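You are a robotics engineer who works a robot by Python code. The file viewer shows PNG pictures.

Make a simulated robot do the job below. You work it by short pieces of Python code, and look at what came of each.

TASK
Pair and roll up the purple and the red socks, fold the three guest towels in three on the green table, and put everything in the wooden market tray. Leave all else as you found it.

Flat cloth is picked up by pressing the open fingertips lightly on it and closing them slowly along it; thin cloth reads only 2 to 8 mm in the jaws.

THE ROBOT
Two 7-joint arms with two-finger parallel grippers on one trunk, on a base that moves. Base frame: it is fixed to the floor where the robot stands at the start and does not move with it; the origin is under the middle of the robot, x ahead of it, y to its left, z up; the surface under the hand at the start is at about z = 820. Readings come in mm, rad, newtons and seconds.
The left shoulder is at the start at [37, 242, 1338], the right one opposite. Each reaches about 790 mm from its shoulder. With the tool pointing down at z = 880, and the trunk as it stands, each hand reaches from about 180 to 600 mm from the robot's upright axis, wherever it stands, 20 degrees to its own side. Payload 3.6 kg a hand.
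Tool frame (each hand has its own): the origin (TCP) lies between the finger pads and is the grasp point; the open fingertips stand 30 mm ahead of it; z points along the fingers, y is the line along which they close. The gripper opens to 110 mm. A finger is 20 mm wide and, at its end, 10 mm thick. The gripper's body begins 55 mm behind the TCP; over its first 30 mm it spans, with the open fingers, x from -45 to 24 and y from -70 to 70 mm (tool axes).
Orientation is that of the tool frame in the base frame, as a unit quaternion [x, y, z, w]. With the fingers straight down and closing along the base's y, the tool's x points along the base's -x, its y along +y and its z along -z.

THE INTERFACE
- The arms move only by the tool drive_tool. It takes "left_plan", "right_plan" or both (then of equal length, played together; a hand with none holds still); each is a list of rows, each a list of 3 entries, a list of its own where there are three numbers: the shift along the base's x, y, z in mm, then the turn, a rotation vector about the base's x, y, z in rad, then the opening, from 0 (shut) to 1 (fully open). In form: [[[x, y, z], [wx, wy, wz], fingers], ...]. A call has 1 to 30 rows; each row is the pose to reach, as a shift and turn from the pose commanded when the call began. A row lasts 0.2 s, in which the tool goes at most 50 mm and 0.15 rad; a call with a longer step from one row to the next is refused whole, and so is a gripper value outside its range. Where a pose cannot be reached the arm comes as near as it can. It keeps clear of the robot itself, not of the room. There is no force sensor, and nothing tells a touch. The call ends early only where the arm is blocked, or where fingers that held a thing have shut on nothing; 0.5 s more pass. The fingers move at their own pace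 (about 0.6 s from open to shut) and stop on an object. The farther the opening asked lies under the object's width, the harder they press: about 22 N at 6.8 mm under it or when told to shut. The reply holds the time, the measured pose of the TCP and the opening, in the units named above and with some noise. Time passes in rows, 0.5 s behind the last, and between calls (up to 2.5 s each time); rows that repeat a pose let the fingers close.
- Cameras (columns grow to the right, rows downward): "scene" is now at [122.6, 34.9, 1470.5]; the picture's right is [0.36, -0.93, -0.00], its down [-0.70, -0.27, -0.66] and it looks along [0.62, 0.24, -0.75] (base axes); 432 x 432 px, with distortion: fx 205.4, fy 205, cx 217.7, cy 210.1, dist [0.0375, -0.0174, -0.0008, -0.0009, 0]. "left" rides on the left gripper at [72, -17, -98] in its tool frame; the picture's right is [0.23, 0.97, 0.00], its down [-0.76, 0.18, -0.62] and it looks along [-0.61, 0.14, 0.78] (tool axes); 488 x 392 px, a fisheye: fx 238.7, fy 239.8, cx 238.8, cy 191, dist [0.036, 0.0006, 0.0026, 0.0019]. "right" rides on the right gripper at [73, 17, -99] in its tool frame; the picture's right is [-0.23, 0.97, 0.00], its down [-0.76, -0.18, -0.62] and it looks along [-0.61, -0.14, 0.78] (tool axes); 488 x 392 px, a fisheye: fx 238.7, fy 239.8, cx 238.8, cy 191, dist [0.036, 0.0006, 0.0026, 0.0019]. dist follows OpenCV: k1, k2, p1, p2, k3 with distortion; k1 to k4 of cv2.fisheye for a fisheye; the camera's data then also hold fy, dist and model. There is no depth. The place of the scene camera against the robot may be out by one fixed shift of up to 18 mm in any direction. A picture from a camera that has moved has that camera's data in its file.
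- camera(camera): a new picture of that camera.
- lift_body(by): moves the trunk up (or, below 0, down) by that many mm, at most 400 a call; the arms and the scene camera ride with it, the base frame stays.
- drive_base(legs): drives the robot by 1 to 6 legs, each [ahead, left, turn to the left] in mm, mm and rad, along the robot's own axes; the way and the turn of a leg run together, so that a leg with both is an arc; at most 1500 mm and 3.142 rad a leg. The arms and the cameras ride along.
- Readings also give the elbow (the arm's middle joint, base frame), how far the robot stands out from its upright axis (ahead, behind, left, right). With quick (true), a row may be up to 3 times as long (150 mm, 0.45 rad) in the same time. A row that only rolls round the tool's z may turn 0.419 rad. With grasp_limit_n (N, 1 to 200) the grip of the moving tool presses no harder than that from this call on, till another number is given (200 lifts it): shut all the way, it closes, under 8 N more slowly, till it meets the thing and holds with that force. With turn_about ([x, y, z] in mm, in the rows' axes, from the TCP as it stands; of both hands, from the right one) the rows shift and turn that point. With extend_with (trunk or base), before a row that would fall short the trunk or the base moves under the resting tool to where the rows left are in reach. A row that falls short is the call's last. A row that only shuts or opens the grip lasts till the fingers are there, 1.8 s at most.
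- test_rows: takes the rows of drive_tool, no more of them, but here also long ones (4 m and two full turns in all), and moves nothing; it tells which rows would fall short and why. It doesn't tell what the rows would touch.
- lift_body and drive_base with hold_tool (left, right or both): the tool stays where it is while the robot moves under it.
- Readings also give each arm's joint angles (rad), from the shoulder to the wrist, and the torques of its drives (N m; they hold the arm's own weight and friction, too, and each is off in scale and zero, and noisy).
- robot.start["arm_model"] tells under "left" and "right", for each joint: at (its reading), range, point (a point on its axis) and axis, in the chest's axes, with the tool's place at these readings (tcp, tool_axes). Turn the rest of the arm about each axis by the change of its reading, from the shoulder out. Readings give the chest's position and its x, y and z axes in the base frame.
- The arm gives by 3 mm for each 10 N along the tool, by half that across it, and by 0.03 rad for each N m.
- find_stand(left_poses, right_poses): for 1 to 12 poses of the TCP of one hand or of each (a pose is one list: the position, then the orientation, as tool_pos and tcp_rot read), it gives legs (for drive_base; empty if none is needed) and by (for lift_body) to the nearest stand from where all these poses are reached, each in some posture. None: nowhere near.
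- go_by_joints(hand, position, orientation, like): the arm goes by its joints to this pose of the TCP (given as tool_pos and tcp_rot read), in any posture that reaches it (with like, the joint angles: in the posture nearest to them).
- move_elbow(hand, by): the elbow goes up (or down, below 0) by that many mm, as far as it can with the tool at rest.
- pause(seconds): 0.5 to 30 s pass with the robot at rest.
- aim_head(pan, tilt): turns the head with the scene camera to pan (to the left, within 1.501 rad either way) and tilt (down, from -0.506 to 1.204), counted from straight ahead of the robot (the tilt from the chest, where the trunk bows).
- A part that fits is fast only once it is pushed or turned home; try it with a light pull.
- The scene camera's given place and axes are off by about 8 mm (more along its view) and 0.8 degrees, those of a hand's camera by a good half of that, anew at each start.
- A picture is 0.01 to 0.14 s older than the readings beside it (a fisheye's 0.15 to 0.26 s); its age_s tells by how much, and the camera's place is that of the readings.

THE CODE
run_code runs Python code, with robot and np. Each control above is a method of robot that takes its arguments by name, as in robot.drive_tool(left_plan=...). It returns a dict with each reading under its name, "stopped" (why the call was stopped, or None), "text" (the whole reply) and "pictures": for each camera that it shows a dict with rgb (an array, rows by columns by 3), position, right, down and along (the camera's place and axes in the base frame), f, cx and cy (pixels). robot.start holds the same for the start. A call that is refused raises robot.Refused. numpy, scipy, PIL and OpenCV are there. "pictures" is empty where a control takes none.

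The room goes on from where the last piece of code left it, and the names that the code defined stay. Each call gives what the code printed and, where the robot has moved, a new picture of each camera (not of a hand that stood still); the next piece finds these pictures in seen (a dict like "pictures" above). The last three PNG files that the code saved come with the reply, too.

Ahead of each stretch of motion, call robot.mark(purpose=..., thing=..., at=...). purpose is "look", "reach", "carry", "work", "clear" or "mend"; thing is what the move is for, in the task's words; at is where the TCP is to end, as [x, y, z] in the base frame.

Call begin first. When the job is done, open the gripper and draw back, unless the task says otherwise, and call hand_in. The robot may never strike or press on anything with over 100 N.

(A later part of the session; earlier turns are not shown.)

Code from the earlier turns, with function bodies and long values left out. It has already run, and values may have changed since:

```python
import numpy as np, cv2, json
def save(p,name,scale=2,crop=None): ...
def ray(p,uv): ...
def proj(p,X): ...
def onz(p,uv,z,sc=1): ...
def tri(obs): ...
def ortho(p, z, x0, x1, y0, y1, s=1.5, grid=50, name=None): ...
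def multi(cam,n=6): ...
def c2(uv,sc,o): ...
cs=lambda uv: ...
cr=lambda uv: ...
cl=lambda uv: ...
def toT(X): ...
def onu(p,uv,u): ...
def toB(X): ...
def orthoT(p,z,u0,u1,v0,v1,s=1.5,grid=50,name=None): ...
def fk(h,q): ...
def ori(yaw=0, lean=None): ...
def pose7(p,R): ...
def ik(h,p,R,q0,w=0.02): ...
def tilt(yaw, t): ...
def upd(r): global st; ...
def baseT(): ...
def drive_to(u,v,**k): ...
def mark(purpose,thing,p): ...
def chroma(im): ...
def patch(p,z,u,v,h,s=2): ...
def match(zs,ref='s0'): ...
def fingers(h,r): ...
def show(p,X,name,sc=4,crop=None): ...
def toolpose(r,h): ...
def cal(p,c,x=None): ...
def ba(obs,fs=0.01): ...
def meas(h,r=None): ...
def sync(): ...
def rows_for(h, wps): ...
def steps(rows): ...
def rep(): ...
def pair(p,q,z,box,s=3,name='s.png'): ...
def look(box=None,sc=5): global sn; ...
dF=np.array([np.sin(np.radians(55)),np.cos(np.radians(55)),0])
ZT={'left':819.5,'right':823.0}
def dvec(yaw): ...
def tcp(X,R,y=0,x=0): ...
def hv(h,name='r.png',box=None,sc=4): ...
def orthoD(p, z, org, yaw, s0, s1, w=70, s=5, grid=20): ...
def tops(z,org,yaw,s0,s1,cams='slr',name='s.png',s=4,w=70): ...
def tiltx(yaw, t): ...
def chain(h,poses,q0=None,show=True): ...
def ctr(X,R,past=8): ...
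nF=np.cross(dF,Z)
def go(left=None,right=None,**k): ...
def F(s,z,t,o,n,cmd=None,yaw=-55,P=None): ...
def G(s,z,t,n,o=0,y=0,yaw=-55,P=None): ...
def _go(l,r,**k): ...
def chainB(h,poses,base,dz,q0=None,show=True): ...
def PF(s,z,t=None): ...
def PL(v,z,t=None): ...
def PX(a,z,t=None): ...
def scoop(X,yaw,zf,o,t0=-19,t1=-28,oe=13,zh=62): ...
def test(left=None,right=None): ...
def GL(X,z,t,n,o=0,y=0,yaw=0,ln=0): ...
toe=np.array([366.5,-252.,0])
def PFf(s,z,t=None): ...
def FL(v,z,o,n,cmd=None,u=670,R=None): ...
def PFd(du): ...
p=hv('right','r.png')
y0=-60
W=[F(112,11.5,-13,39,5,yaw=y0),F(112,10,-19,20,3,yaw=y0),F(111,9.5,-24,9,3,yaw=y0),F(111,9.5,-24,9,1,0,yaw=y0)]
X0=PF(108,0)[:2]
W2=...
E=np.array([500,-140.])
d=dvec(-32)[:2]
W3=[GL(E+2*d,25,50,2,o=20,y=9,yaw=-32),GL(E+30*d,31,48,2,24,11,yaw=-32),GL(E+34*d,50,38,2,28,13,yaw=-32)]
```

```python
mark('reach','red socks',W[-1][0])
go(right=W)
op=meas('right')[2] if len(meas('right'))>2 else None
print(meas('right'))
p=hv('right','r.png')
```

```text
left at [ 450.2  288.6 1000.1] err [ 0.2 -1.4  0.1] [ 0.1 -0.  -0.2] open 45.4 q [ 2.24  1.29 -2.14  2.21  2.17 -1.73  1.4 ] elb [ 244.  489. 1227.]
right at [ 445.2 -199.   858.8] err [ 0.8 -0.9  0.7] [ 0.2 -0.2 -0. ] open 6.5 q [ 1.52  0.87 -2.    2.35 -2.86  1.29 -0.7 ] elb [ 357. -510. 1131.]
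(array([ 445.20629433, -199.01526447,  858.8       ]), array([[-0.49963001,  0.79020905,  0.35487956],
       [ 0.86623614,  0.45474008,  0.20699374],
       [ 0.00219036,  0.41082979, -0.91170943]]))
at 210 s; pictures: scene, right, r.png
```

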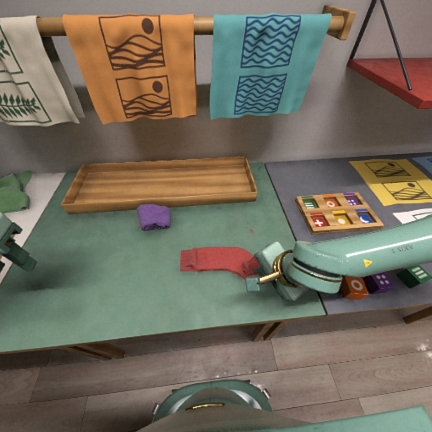

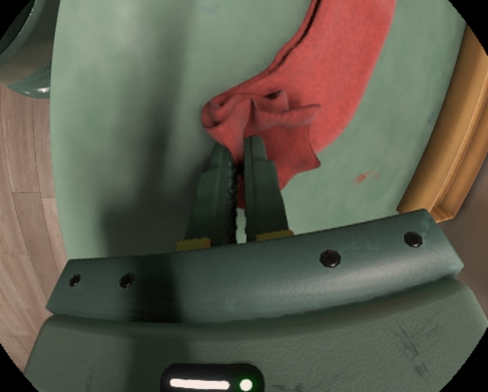

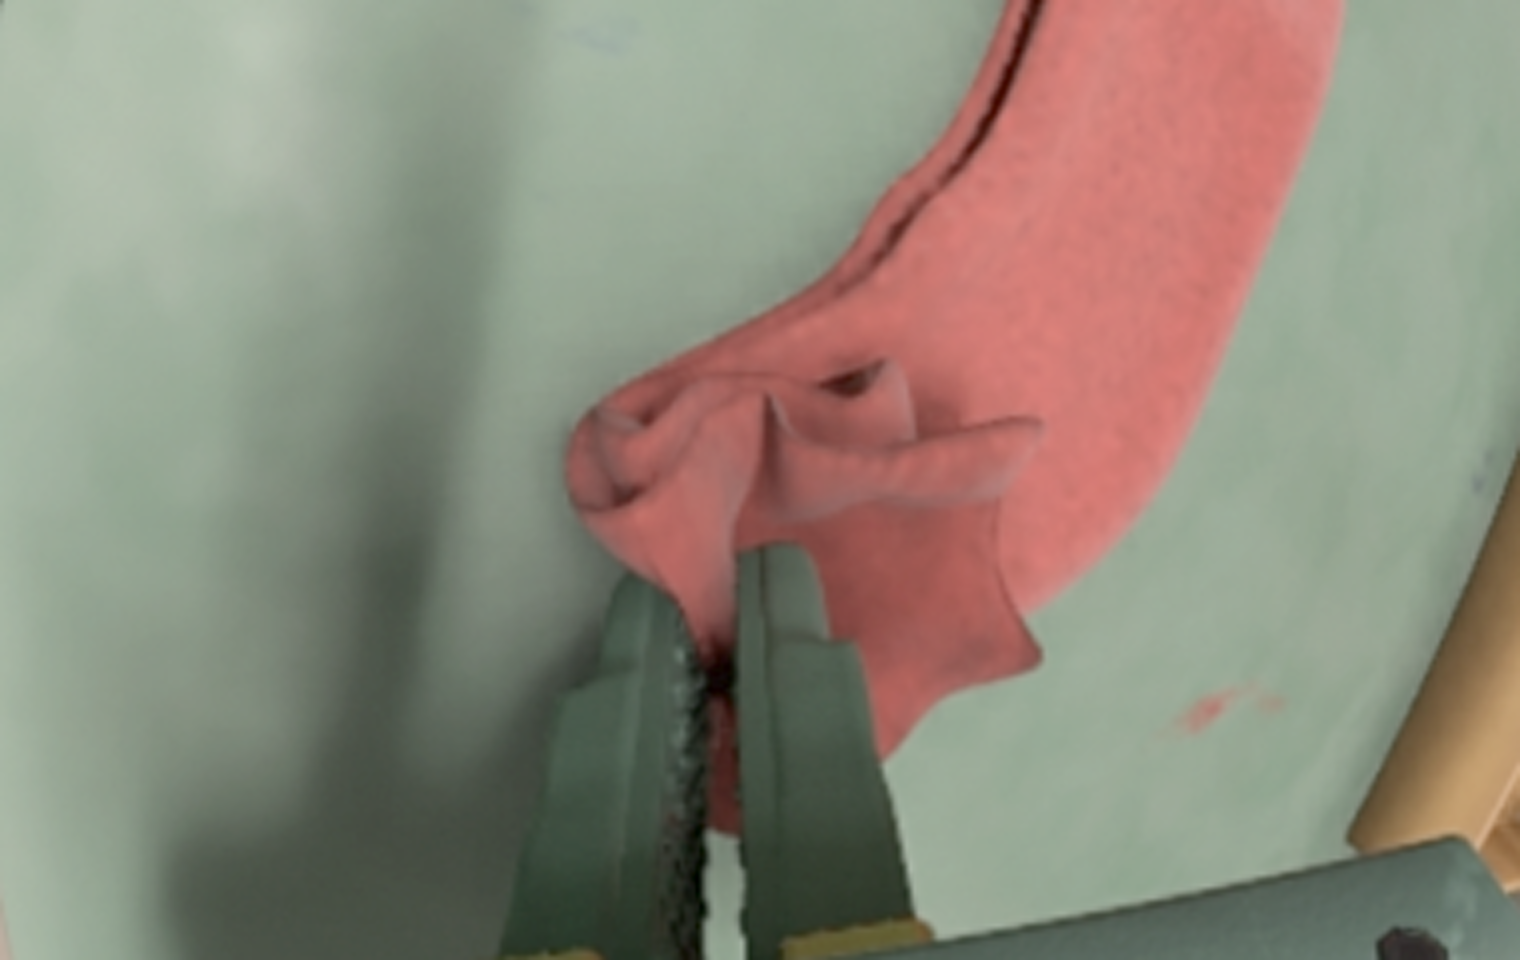

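```python
mark('work','red socks',W2[-1][0])
go(right=W2)
p=hv('right','r.png')
look((200,215,300,305),9)
```

```text
left at [450.3 288.8 999.9] err [ 0.3 -1.2 -0.1] [ 0.1 -0.  -0.2] open 45.4 q [ 2.23  1.29 -2.14  2.21  2.17 -1.73  1.4 ] elb [ 244.  489. 1228.]
right at [ 513.4 -121.1  867.5] err [ 1.2 -0.6  0.2] [-0.2 -0.1 -0.3] open 6.1 q [ 1.64 -0.26 -2.37  0.87 -1.92  2.31 -2.43] elb [ 437. -188. 1145.]
at 214 s; pictures: scene, right, r.png, s.png
```

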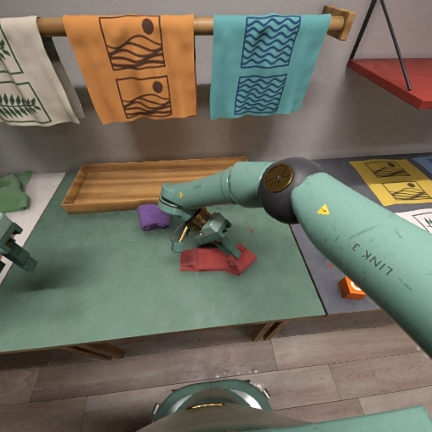

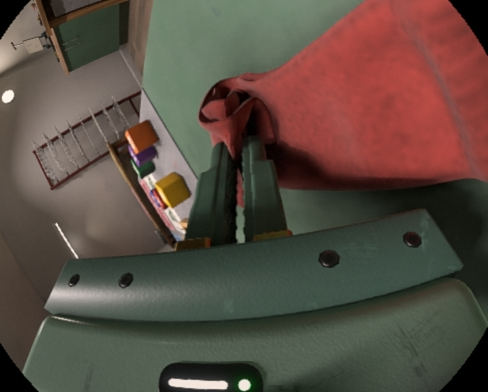

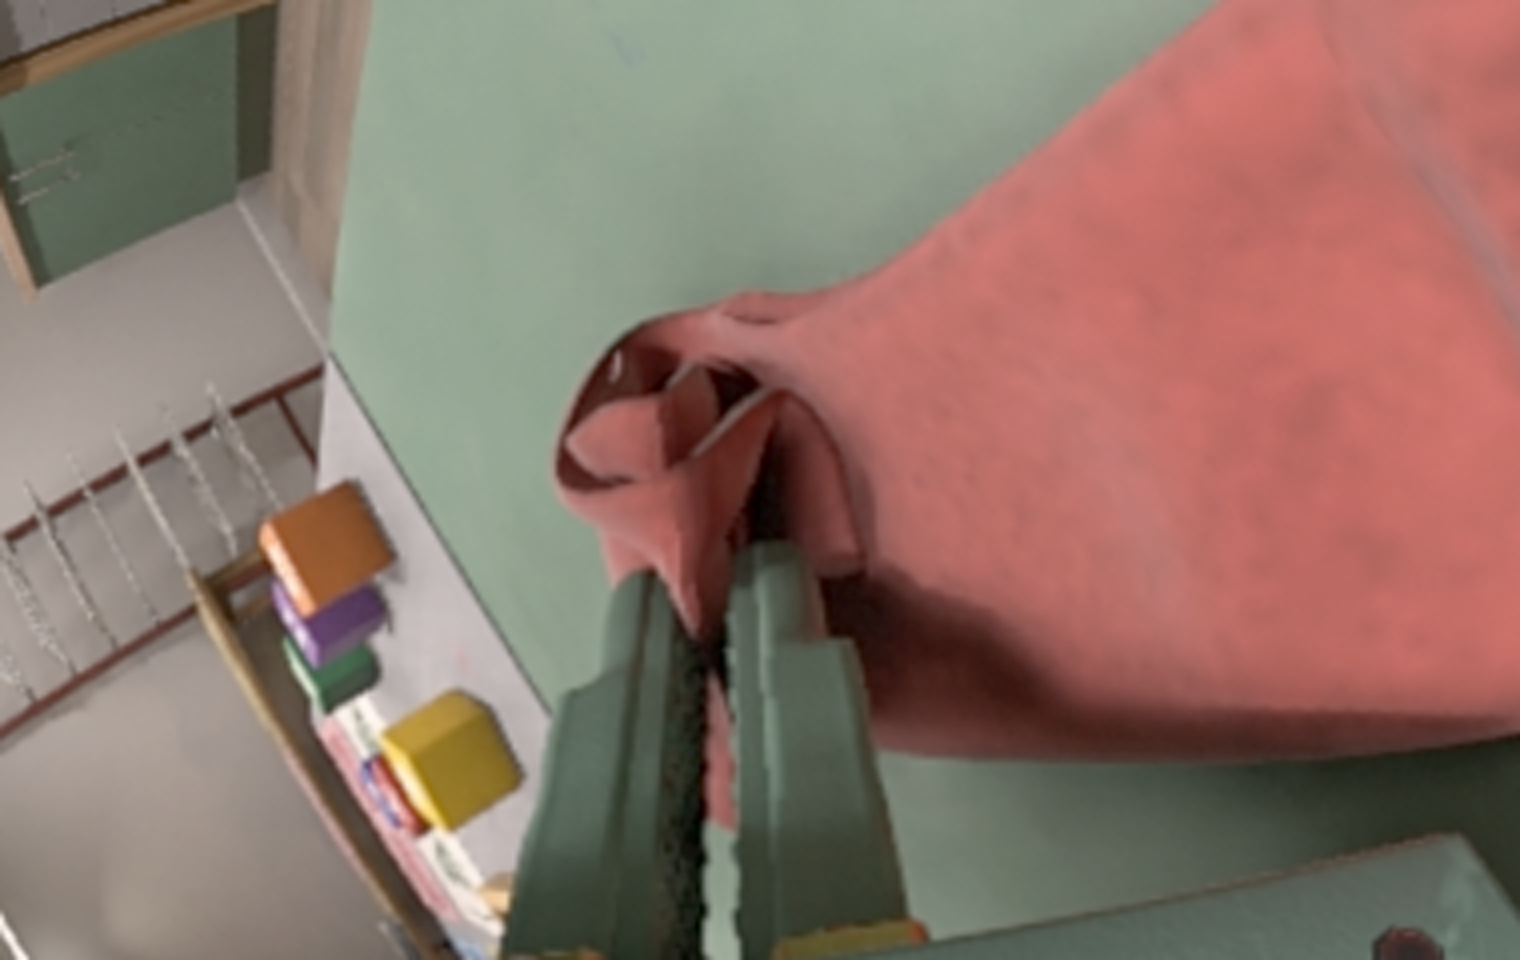

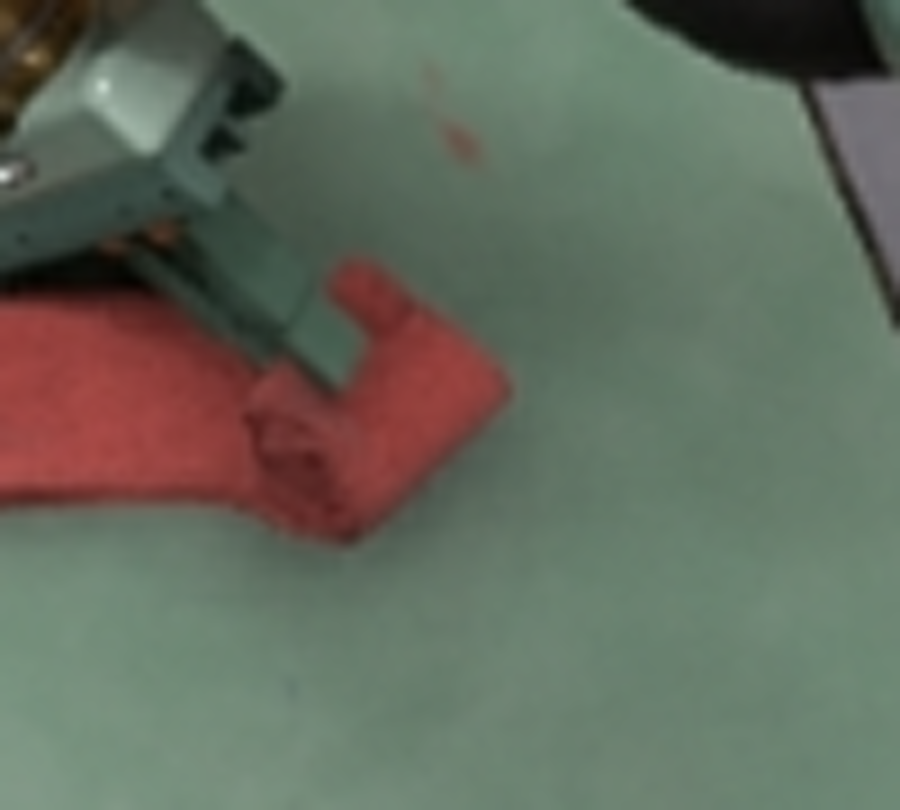

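```python
for px in [(865,575),(850,480),(800,395),(775,395),(820,580)]:
    print(px,[toT(onz(p,(px[0]/4+60,px[1]/4),ZT['right']+z)).round(0) for z in (10,16,22)])
sc=cal(sn,'s')
for px in [(345,545),(510,385),(355,255),(250,420),(330,290)]:
    print(px,[toT(onz(sc,(200+px[0]/9,215+px[1]/9),ZT['right']+z)).round(0) for z in (5,15,30)])
```

```text
(865, 575) [array([[ 507., -126.,  833.]]), array([[ 506., -118.,  839.]]), array([[ 506., -110.,  845.]])]
(850, 480) [array([[ 495., -119.,  833.]]), array([[ 495., -111.,  839.]]), array([[ 496., -104.,  845.]])]
(800, 395) [array([[ 482., -118.,  833.]]), array([[ 483., -111.,  839.]]), array([[ 485., -103.,  845.]])]
(775, 395) [array([[ 480., -123.,  833.]]), array([[ 481., -115.,  839.]]), array([[ 483., -107.,  845.]])]
(820, 580) [array([[ 505., -137.,  833.]]), array([[ 504., -128.,  839.]]), array([[ 504., -119.,  845.]])]
(345, 545) [array([[ 453., -145.,  828.]]), array([[ 448., -143.,  838.]]), array([[ 442., -141.,  853.]])]
(510, 385) [array([[ 498., -203.,  828.]]), array([[ 493., -200.,  838.]]), array([[ 486., -196.,  853.]])]
(355, 255) [array([[ 548., -163.,  828.]]), array([[ 542., -161.,  838.]]), array([[ 533., -158.,  853.]])]
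(250, 420) [array([[ 493., -122.,  828.]]), array([[ 488., -121.,  838.]]), array([[ 481., -120.,  853.]])]
(330, 290) [array([[ 536., -153.,  828.]]), array([[ 530., -151.,  838.]]), array([[ 521., -149.,  853.]])]
at 214 s; pictures: none, as the robot has not moved
```

```python
W3=[GL(E+4*d,25,50,2,o=20,y=9,yaw=-32),GL(E+32*d,32,48,2,24,11,yaw=-32),GL(E+36*d,52,38,2,28,13,yaw=-32)]
mark('clear','red socks',W3[-1][0])
go(right=W3)
p=hv('right','r.png')
look((200,215,300,305),9)
a=orthoT(p,ZT['right']+25,420,580,-230,-30,4,20,'t.png')
```

```text
left at [450.3 288.8 999.9] err [ 0.3 -1.2 -0.1] [ 0.1 -0.  -0.2] open 45.4 q [ 2.23  1.29 -2.14  2.21  2.17 -1.72  1.4 ] elb [ 244.  489. 1228.]
right at [ 525.  -102.9  906.8] err [ 1.5 -0.4  0.2] [0.2 0.1 0.1] open 28.1 q [ 1.72 -0.1  -2.07  1.1  -2.04  2.24 -2.26] elb [ 451. -232. 1174.]
at 216 s; pictures: scene, right, r.png, s.png, t.png
```

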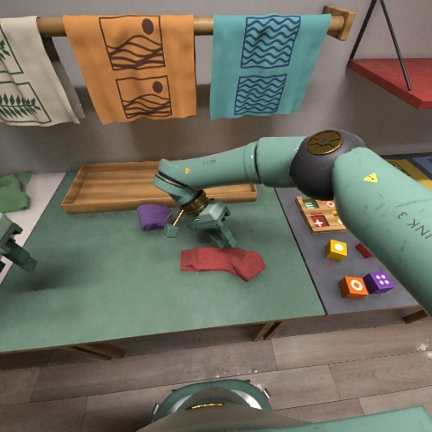

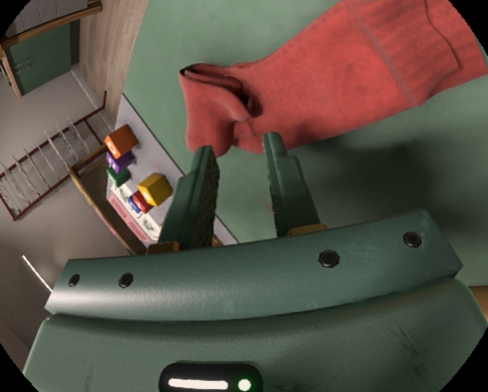

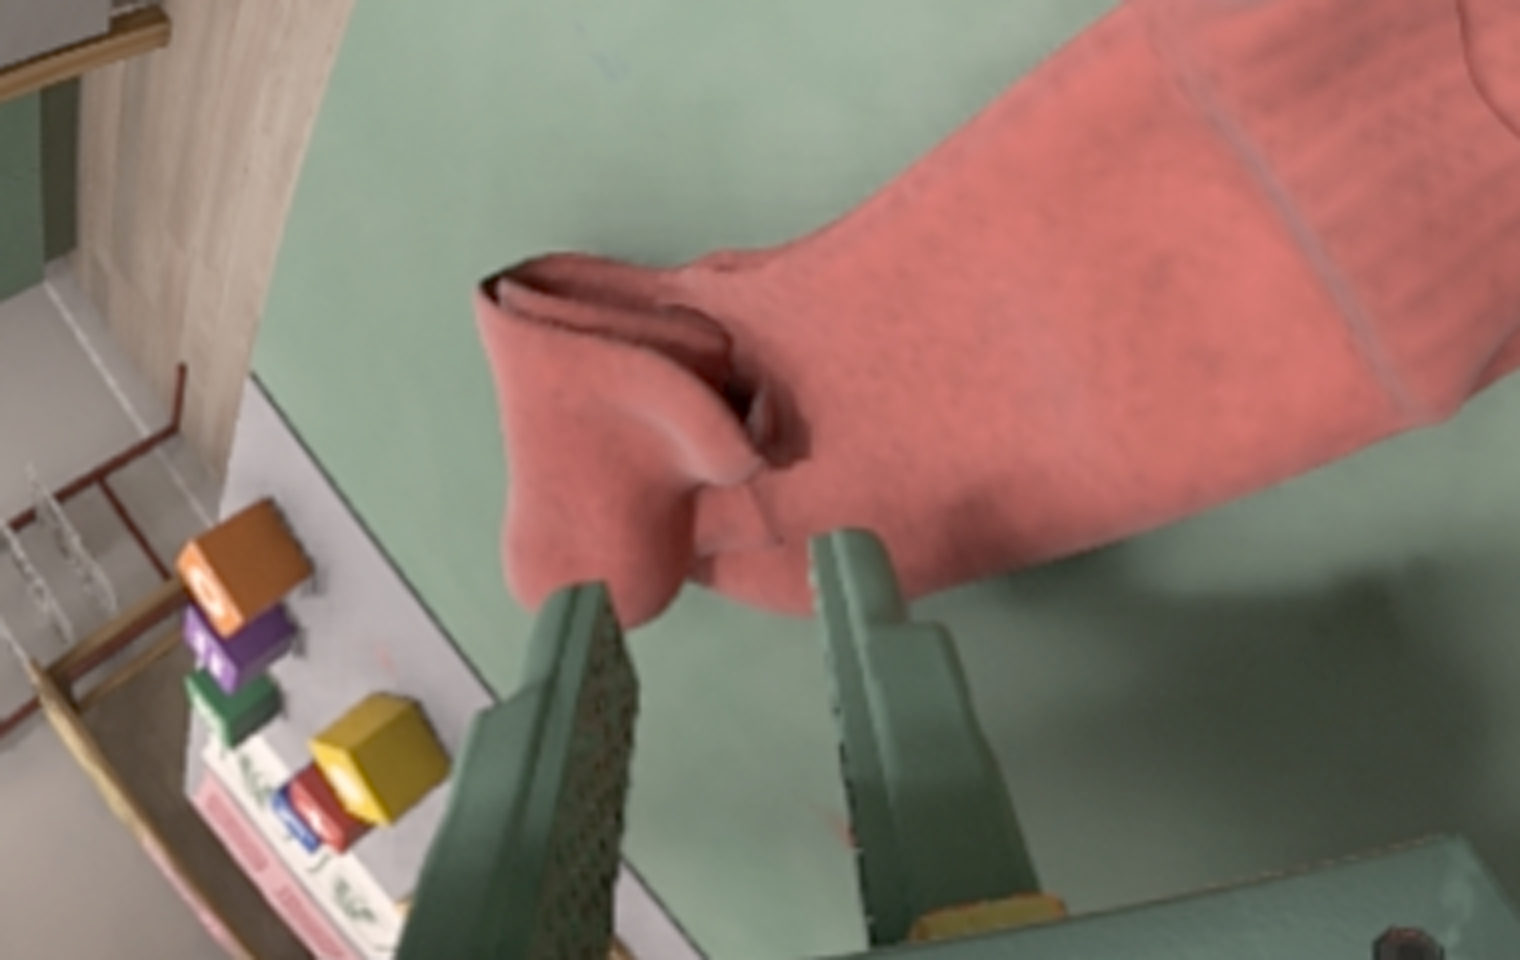

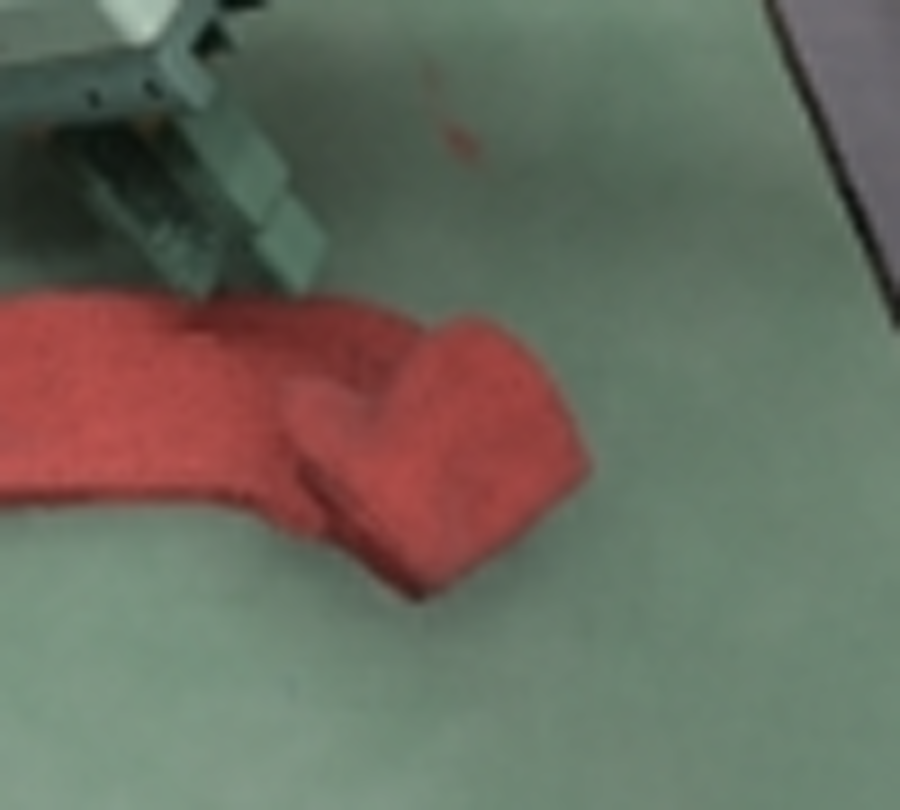

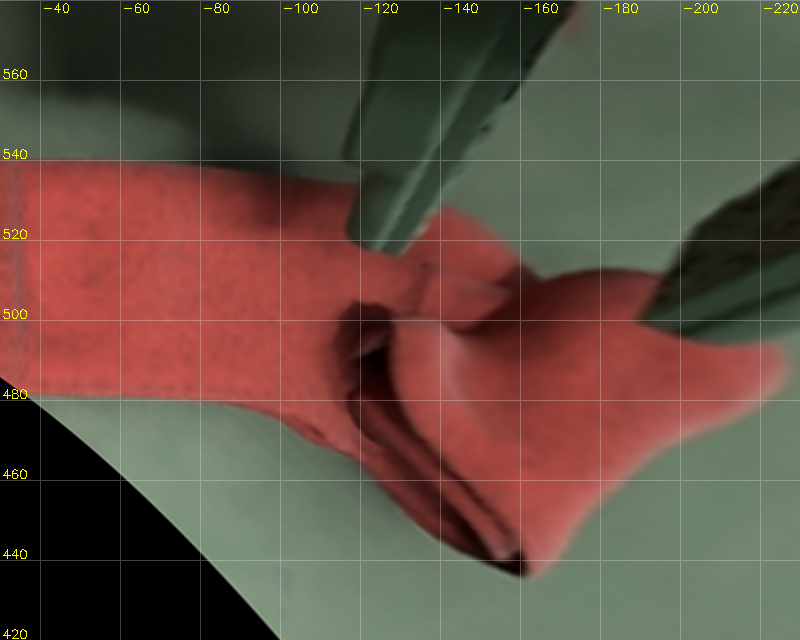

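```python
sc=cal(sn,'s')
S=lambda x,y:(200+(x+.5)/9-.5,215+(y+.5)/9-.5)
Rr=lambda x,y:(60+(x+.5)/4-.5,(y+.5)/4-.5)
for nm,a,b in [('near trail',(420,597),(482,285)),('far trail',(590,465),(510,580)),('near front top',(290,385),(745,480)),('far front top',(470,320),(650,620)),('notch',(385,400),(690,485))]:
    try:
        print(nm,tri([sc,p],[S(*a),Rr(*b)]))
    except Exception as e: print(e)
```

```text
tri() takes 1 positional argument but 2 were given
tri() takes 1 positional argument but 2 were given
tri() takes 1 positional argument but 2 were given
tri() takes 1 positional argument but 2 were given
tri() takes 1 positional argument but 2 were given
at 216 s; pictures: none, as the robot has not moved
```

```python
for nm,a,b in [('near trail',(420,597),(482,285)),('far trail',(590,465),(510,580)),('near front top',(290,385),(745,480)),('far front top',(470,320),(650,620)),('notch',(385,400),(690,485))]:
    X,e=tri([(sc,S(*a),1),(p,Rr(*b),1)]);X=toT(X);print(nm,(X-[0,0,ZT['right']]).round(0),e,'s,t',((X-toe)@dF).round(0),((X-toe)@nF).round(0))
```

```text
near trail [ 433. -161.   21.] [2.9, 2.9] s,t 107.0 -36.0
far trail [ 476. -220.   20.] [10.2, 10.2] s,t 108.0 37.0
near front top [ 499. -134.   23.] [2.9, 2.9] s,t 176.0 -20.0
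far front top [ 513. -190.   21.] [0.4, 0.4] s,t 156.0 33.0
notch [ 495. -162.   12.] [0.2, 0.2] s,t 157.0 -0.0
at 216 s; pictures: none, as the robot has not moved
```

```python
TT=0
y0=-55
W=[F(143,54,10,40,4,yaw=-46),F(140,44,-12,44,3,yaw=y0),F(139,13,-16,44,3,yaw=y0),F(138,11.5,-22,26,3,yaw=y0),F(137,10.5,-27,11,3,yaw=y0),F(137,10.5,-27,11,1,0,yaw=y0)]
W=W[1:];W[0]=F(141,46,-10,44,7,yaw=y0)
W2=[GL((479,-171),36,-3,3,yaw=-53),GL((494,-152),56,24,4,yaw=-40),GL((504,-122),50,42,3,yaw=-27),GL((509,-98),28,48,3,yaw=-20)]
test(right=W+W2)
mark('reach','red socks',W[-1][0])
go(right=W)
p=hv('right','r.png')
```

```text
every row is in reach
left at [ 450.1  288.5 1000.1] err [ 0.1 -1.5  0.1] [ 0.1 -0.  -0.2] open 45.4 q [ 2.23  1.29 -2.14  2.21  2.17 -1.72  1.4 ] elb [ 244.  489. 1228.]
right at [ 463.5 -184.9  858.7] err [-0.  -0.9  1. ] [0.1 0.1 0. ] open 7.3 q [ 1.29  0.89 -1.72  2.29 -2.86  1.31 -0.95] elb [ 340. -512. 1092.]
at 221 s; pictures: scene, right, r.png
```

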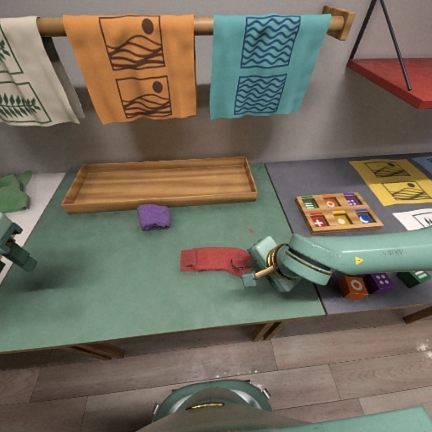

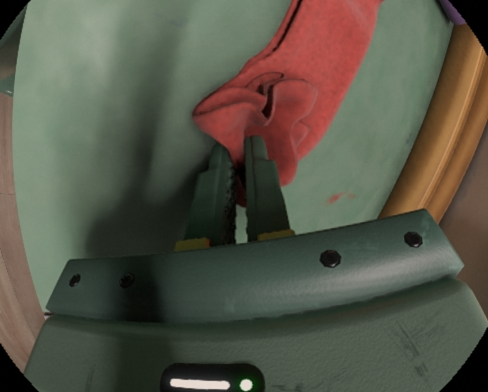

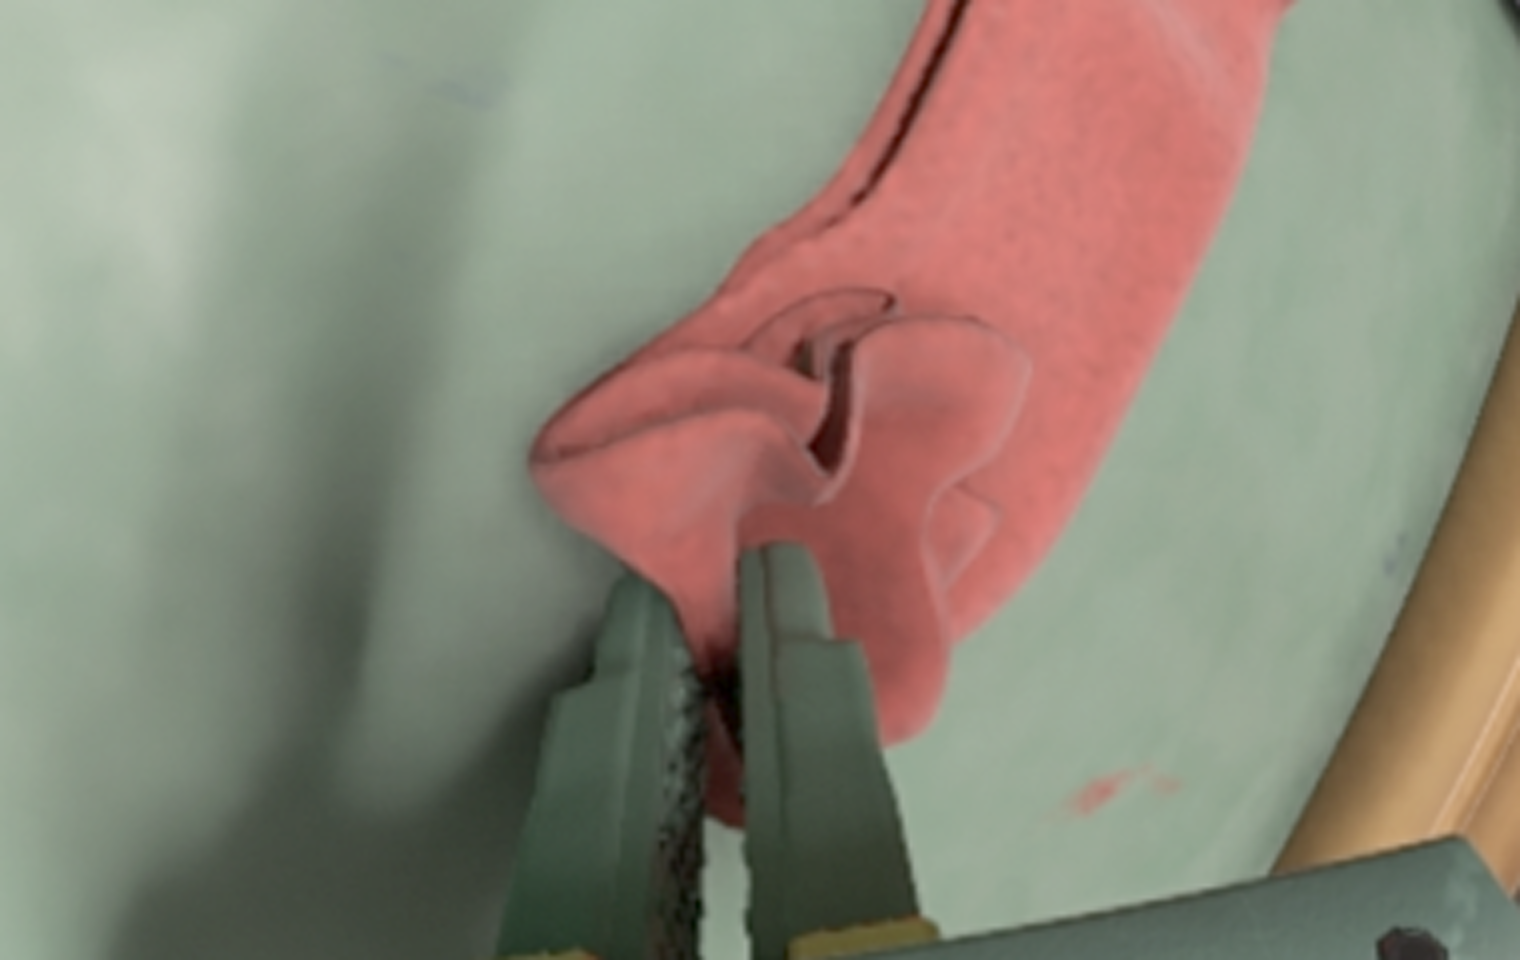

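```python
W2=[GL((478,-172),38,-3,3,yaw=-53),GL((491,-156),62,24,4,yaw=-41),GL((503,-126),54,42,3,yaw=-28),GL((508,-103),36,47,2,yaw=-22)]
mark('work','red socks',W2[-1][0])
go(right=W2)
p=hv('right','r.png')
look((190,215,290,305),9)
```

```text
left at [450.1 288.7 999.8] err [ 0.1 -1.3 -0.2] [ 0.1 -0.  -0.2] open 45.4 q [ 2.23  1.29 -2.14  2.21  2.17 -1.72  1.4 ] elb [ 244.  489. 1228.]
right at [516.8 -83.7 879.3] err [ 0.5 -1.  -0.2] [ 0.1  0.3 -0.3] open 6.9 q [ 1.64 -0.32 -2.26  0.86 -2.1   2.35 -2.53] elb [ 429. -168. 1147.]
at 224 s; pictures: scene, right, r.png, s.png
```

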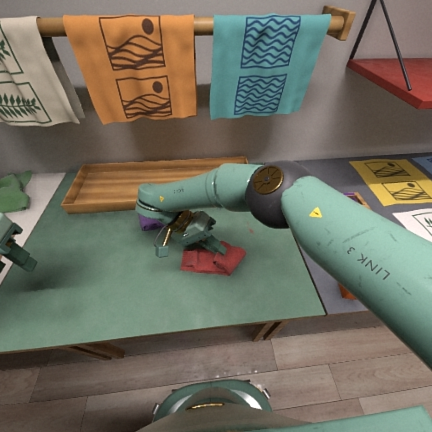

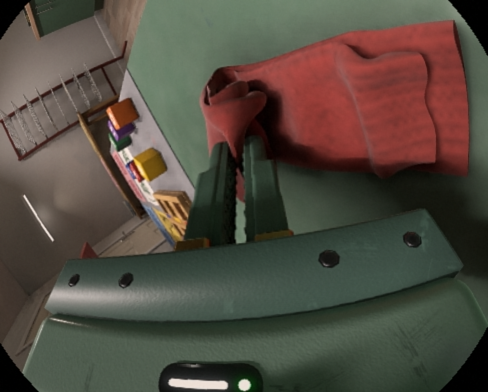

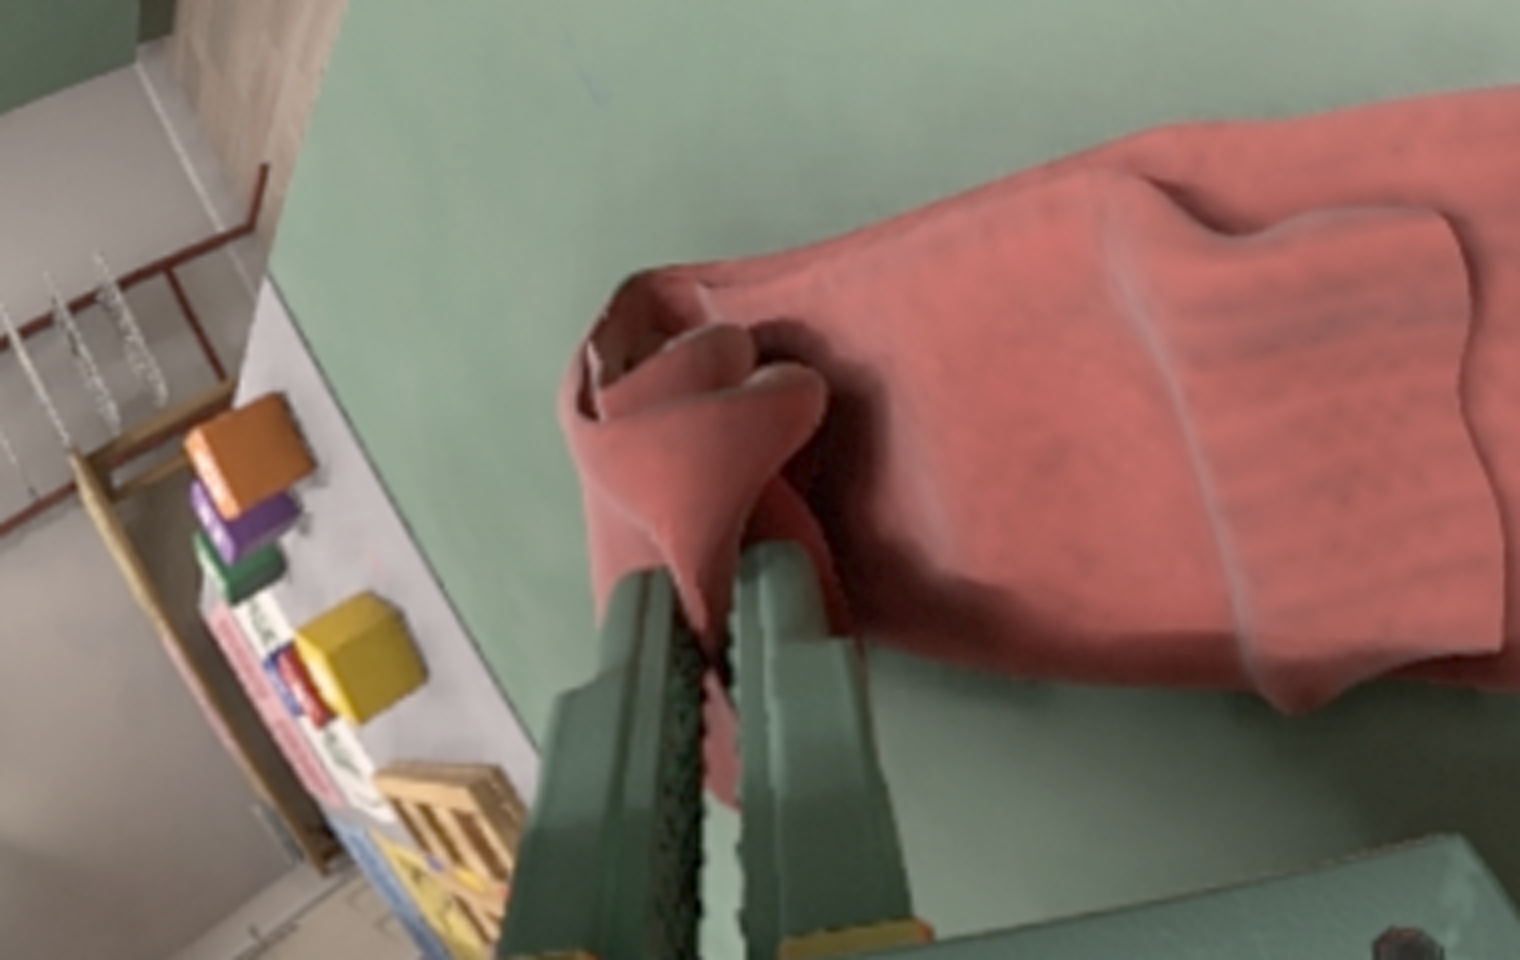

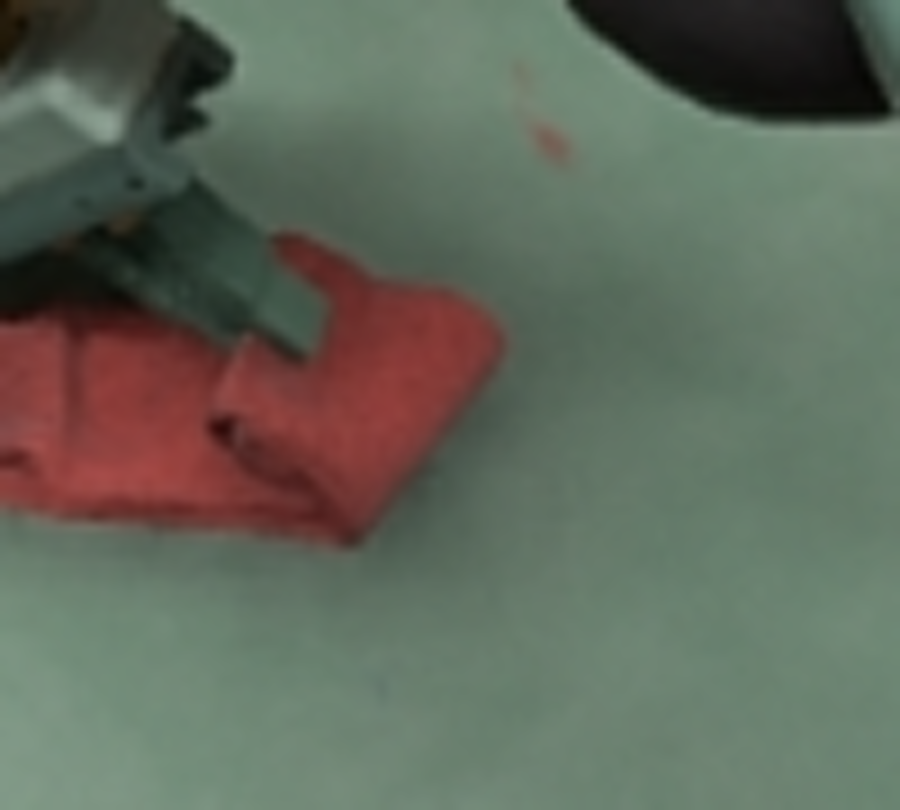

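```python
a=orthoT(p,ZT['right']+8,420,580,-230,50,4,20,'t.png')
sc=cal(sn,'s');S=lambda x,y:(190+(x+.5)/9-.5,215+(y+.5)/9-.5)
for px,z in [((355,545),8),((505,340),18),((280,235),40),((210,425),32),((0,505),3)]:
    print(px,toT(onz(sc,S(*px),ZT['right']+z)).round(0))
```

```text
(355, 545) [[ 454. -120.  831.]]
(505, 340) [[ 510. -173.  841.]]
(280, 235) [[ 539. -107.  863.]]
(210, 425) [[483. -81. 855.]]
(0, 505) [[478. -20. 826.]]
at 224 s; pictures: t.png
```

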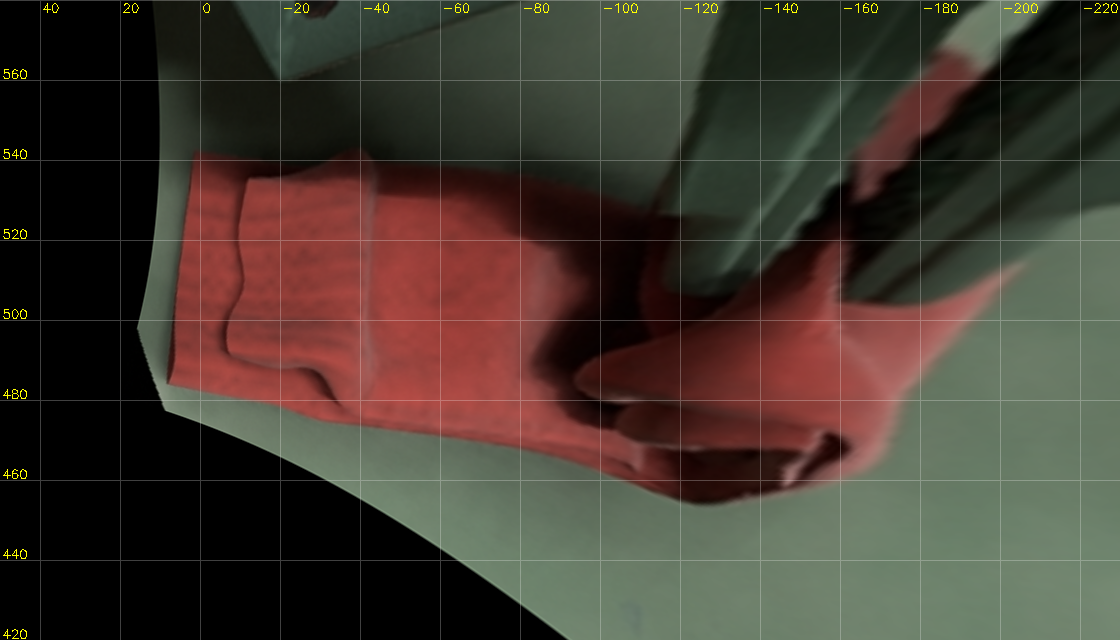

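```python
E=np.array([503,-100.]);yw=-20;d=dvec(yw)[:2]
W3=[GL(E,26,48,2,yaw=yw),GL(E+2*d,26,48,2,o=21,y=8,yaw=yw),GL(E+28*d,35,46,2,25,11,yaw=yw),GL(E+30*d,58,36,2,30,13,yaw=yw)]
test(right=W3)
mark('clear','red socks',W3[-1][0])
go(right=W3)
p=hv('right','r.png')
look((170,215,270,305),9)
a=orthoT(p,ZT['right']+25,420,580,-230,50,4,20,'t.png')
```

```text
every row is in reach
left at [450.3 288.9 999.8] err [ 0.3 -1.1 -0.2] [ 0.1 -0.  -0.2] open 45.4 q [ 2.23  1.29 -2.14  2.21  2.17 -1.72  1.4 ] elb [ 244.  489. 1228.]
right at [516.6 -65.8 913.2] err [ 0.9 -0.7  0.3] [ 0.1  0.1 -0.2] open 30.3 q [ 1.74 -0.19 -2.06  1.12 -2.08  2.21 -2.33] elb [ 445. -204. 1181.]
at 226 s; pictures: scene, right, r.png, s.png, t.png
```

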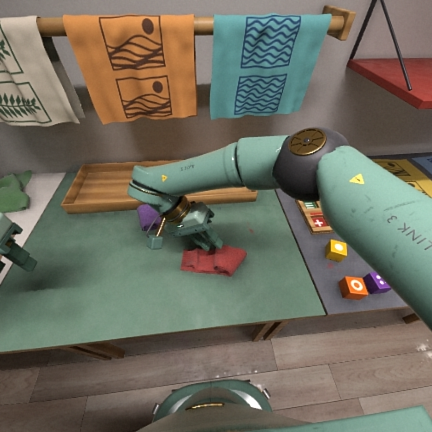

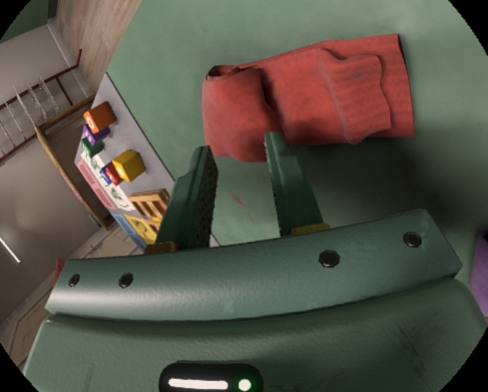

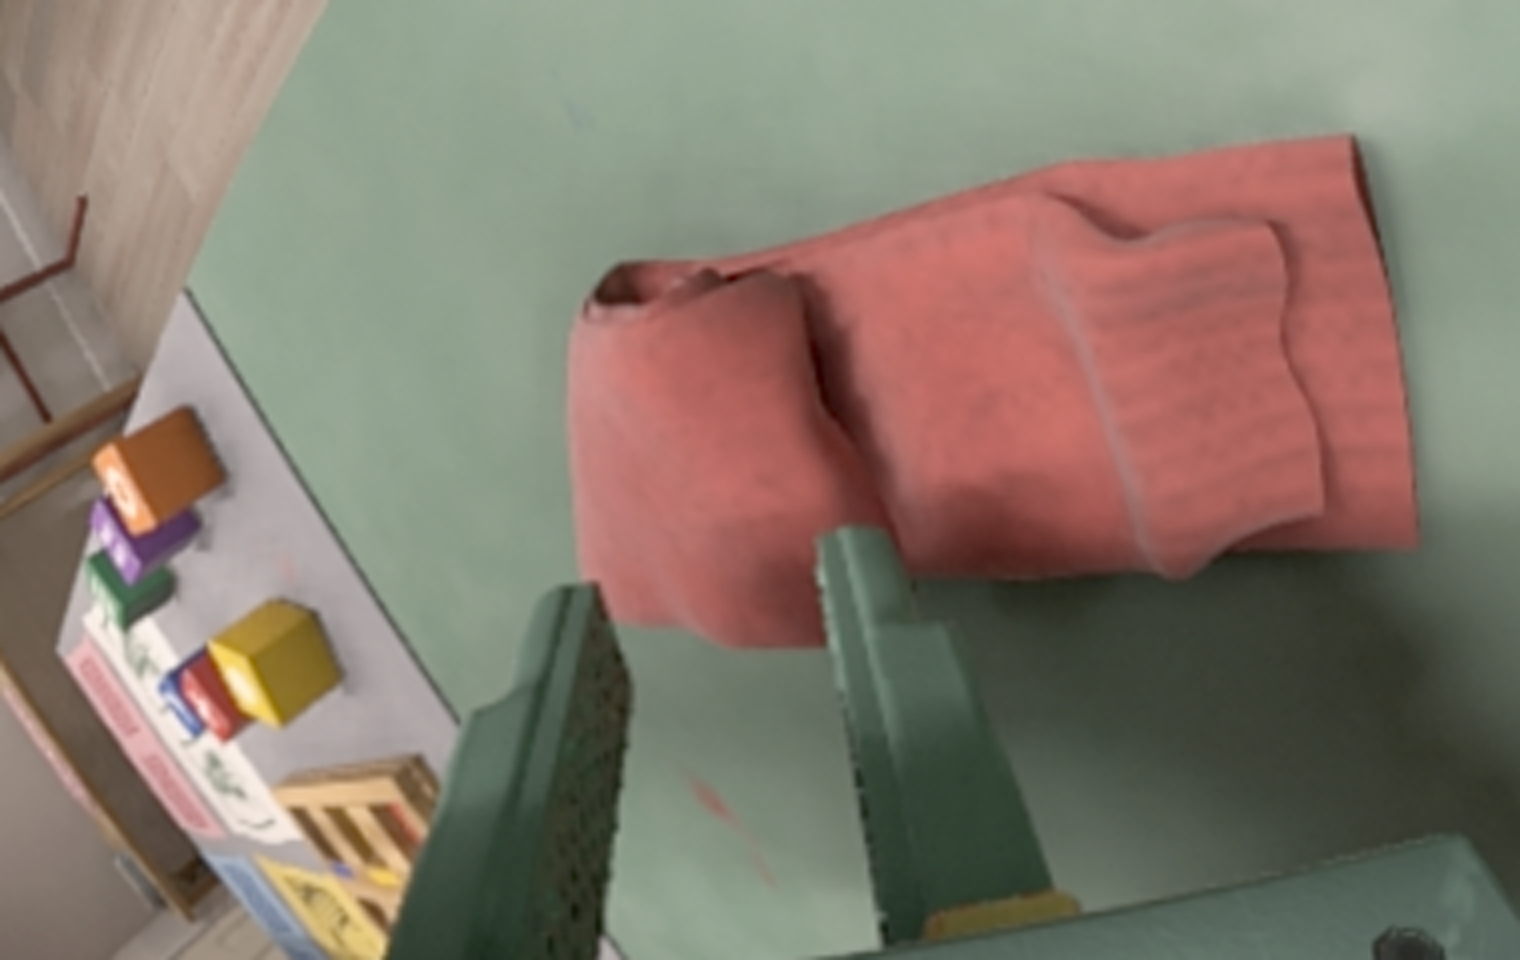

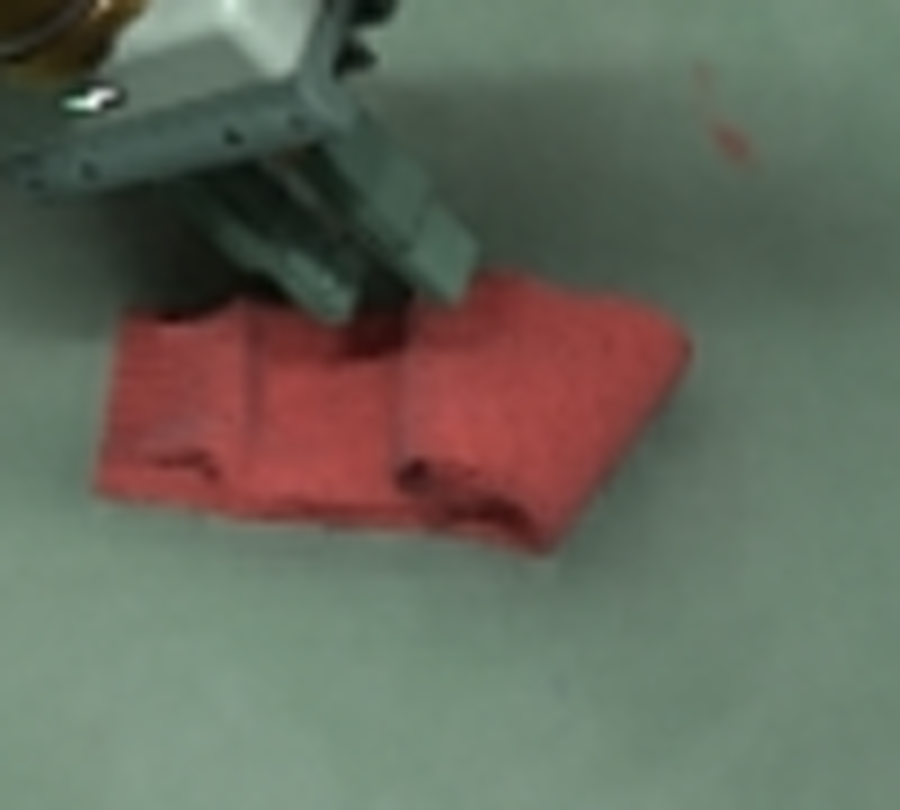

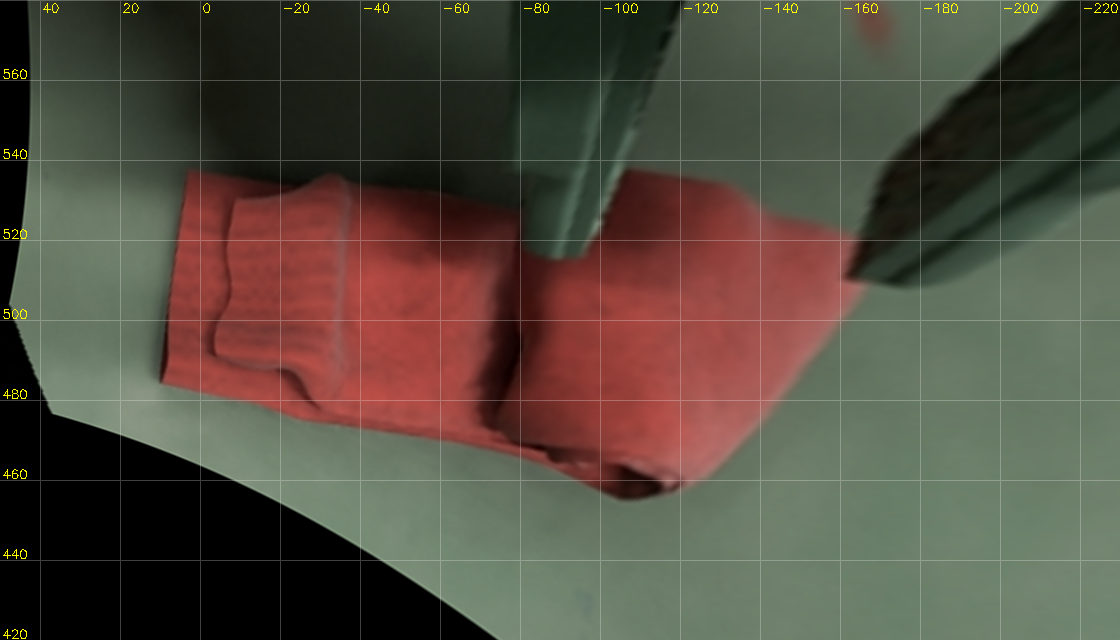

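```python
X=np.array([501,-122.]);yw=-36;d=dvec(yw)[:2]
W=[F(X+2*d,54,-12,47,7,yaw=yw,P=PX),F(X,16,-18,47,3,yaw=yw,P=PX),F(X-d,14,-23,29,3,yaw=yw,P=PX),F(X-2*d,12.5,-28,13,3,yaw=yw,P=PX),F(X-2*d,12.5,-28,13,1,0,yaw=yw,P=PX)]
def arc(tl):
    W2=[GL((499,-125),40,-4,3,yaw=-34),GL((503,-105),60,22,4,yaw=-22),GL((505,-72),54,tl-6,3,yaw=-10),GL((506,-50),32,tl,3,yaw=-4)]
    E=np.array([506,-50.]);d=dvec(-4)[:2]
    W3=[GL(E+2*d,32,tl,2,o=23,y=8,yaw=-4),GL(E+24*d,44,tl-4,2,27,11,yaw=-4),GL(E+24*d,66,tl-14,2,32,13,yaw=-4)]
    return W2,W3
for tl in (46,40):
    W2,W3=arc(tl);test(right=W+W2+W3)
print(chain('right',[(w[0],w[1]) for w in W+W2+W3]))
```

```text
every row is in reach
every row is in reach
r [ 485. -144.  901.] [ 1.41  0.67 -1.56  2.09 -2.45  1.61 -1.55] err 0.0 0.0 elbow [ 394. -457. 1107.]
r [ 482. -148.  860.] [ 1.27  0.72 -1.57  2.1  -2.56  1.43 -1.5 ] err 0.0 0.0 elbow [ 371. -472. 1077.]
r [ 486. -143.  859.] [ 1.22  0.75 -1.54  2.11 -2.6   1.34 -1.47] err 0.0 0.0 elbow [ 361. -479. 1069.]
r [ 488. -140.  859.] [ 1.17  0.78 -1.51  2.13 -2.64  1.24 -1.43] err 0.0 0.0 elbow [ 350. -486. 1062.]
r [ 488. -140.  859.] [ 1.17  0.78 -1.51  2.13 -2.64  1.24 -1.43] err 0.0 0.0 elbow [ 350. -486. 1062.]
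r [ 498. -127.  893.] [ 1.47  0.52 -1.62  1.92 -2.38  1.7  -1.64] err 0.0 0.0 elbow [ 419. -416. 1116.]
r [507. -95. 911.] [ 1.67  0.12 -1.84  1.5  -2.21  2.06 -2.07] err 0.0 0.0 elbow [ 455. -296. 1166.]
r [508. -55. 902.] [ 1.71 -0.18 -2.02  1.21 -2.19  2.17 -2.36] err 0.0 0.0 elbow [ 444. -204. 1172.]
r [507. -31. 878.] [ 1.65 -0.37 -2.15  0.98 -2.21  2.21 -2.52] err 0.0 0.0 elbow [ 422. -151. 1152.]
r [507. -35. 883.] [ 1.67 -0.35 -2.14  1.02 -2.2   2.21 -2.51] err 0.0 0.0 elbow [ 425. -156. 1157.]
r [508. -17. 898.] [ 1.69 -0.35 -2.07  1.03 -2.19  2.19 -2.5 ] err 0.0 0.0 elbow [ 426. -156. 1166.]
r [508. -25. 922.] [ 1.73 -0.16 -1.91  1.28 -2.21  2.1  -2.36] err 0.0 0.0 elbow [ 446. -209. 1181.]
[ 1.72744294 -0.16454191 -1.91000252  1.28071668 -2.20853817  2.10101549
 -2.35832901]
at 226 s; pictures: scene
```

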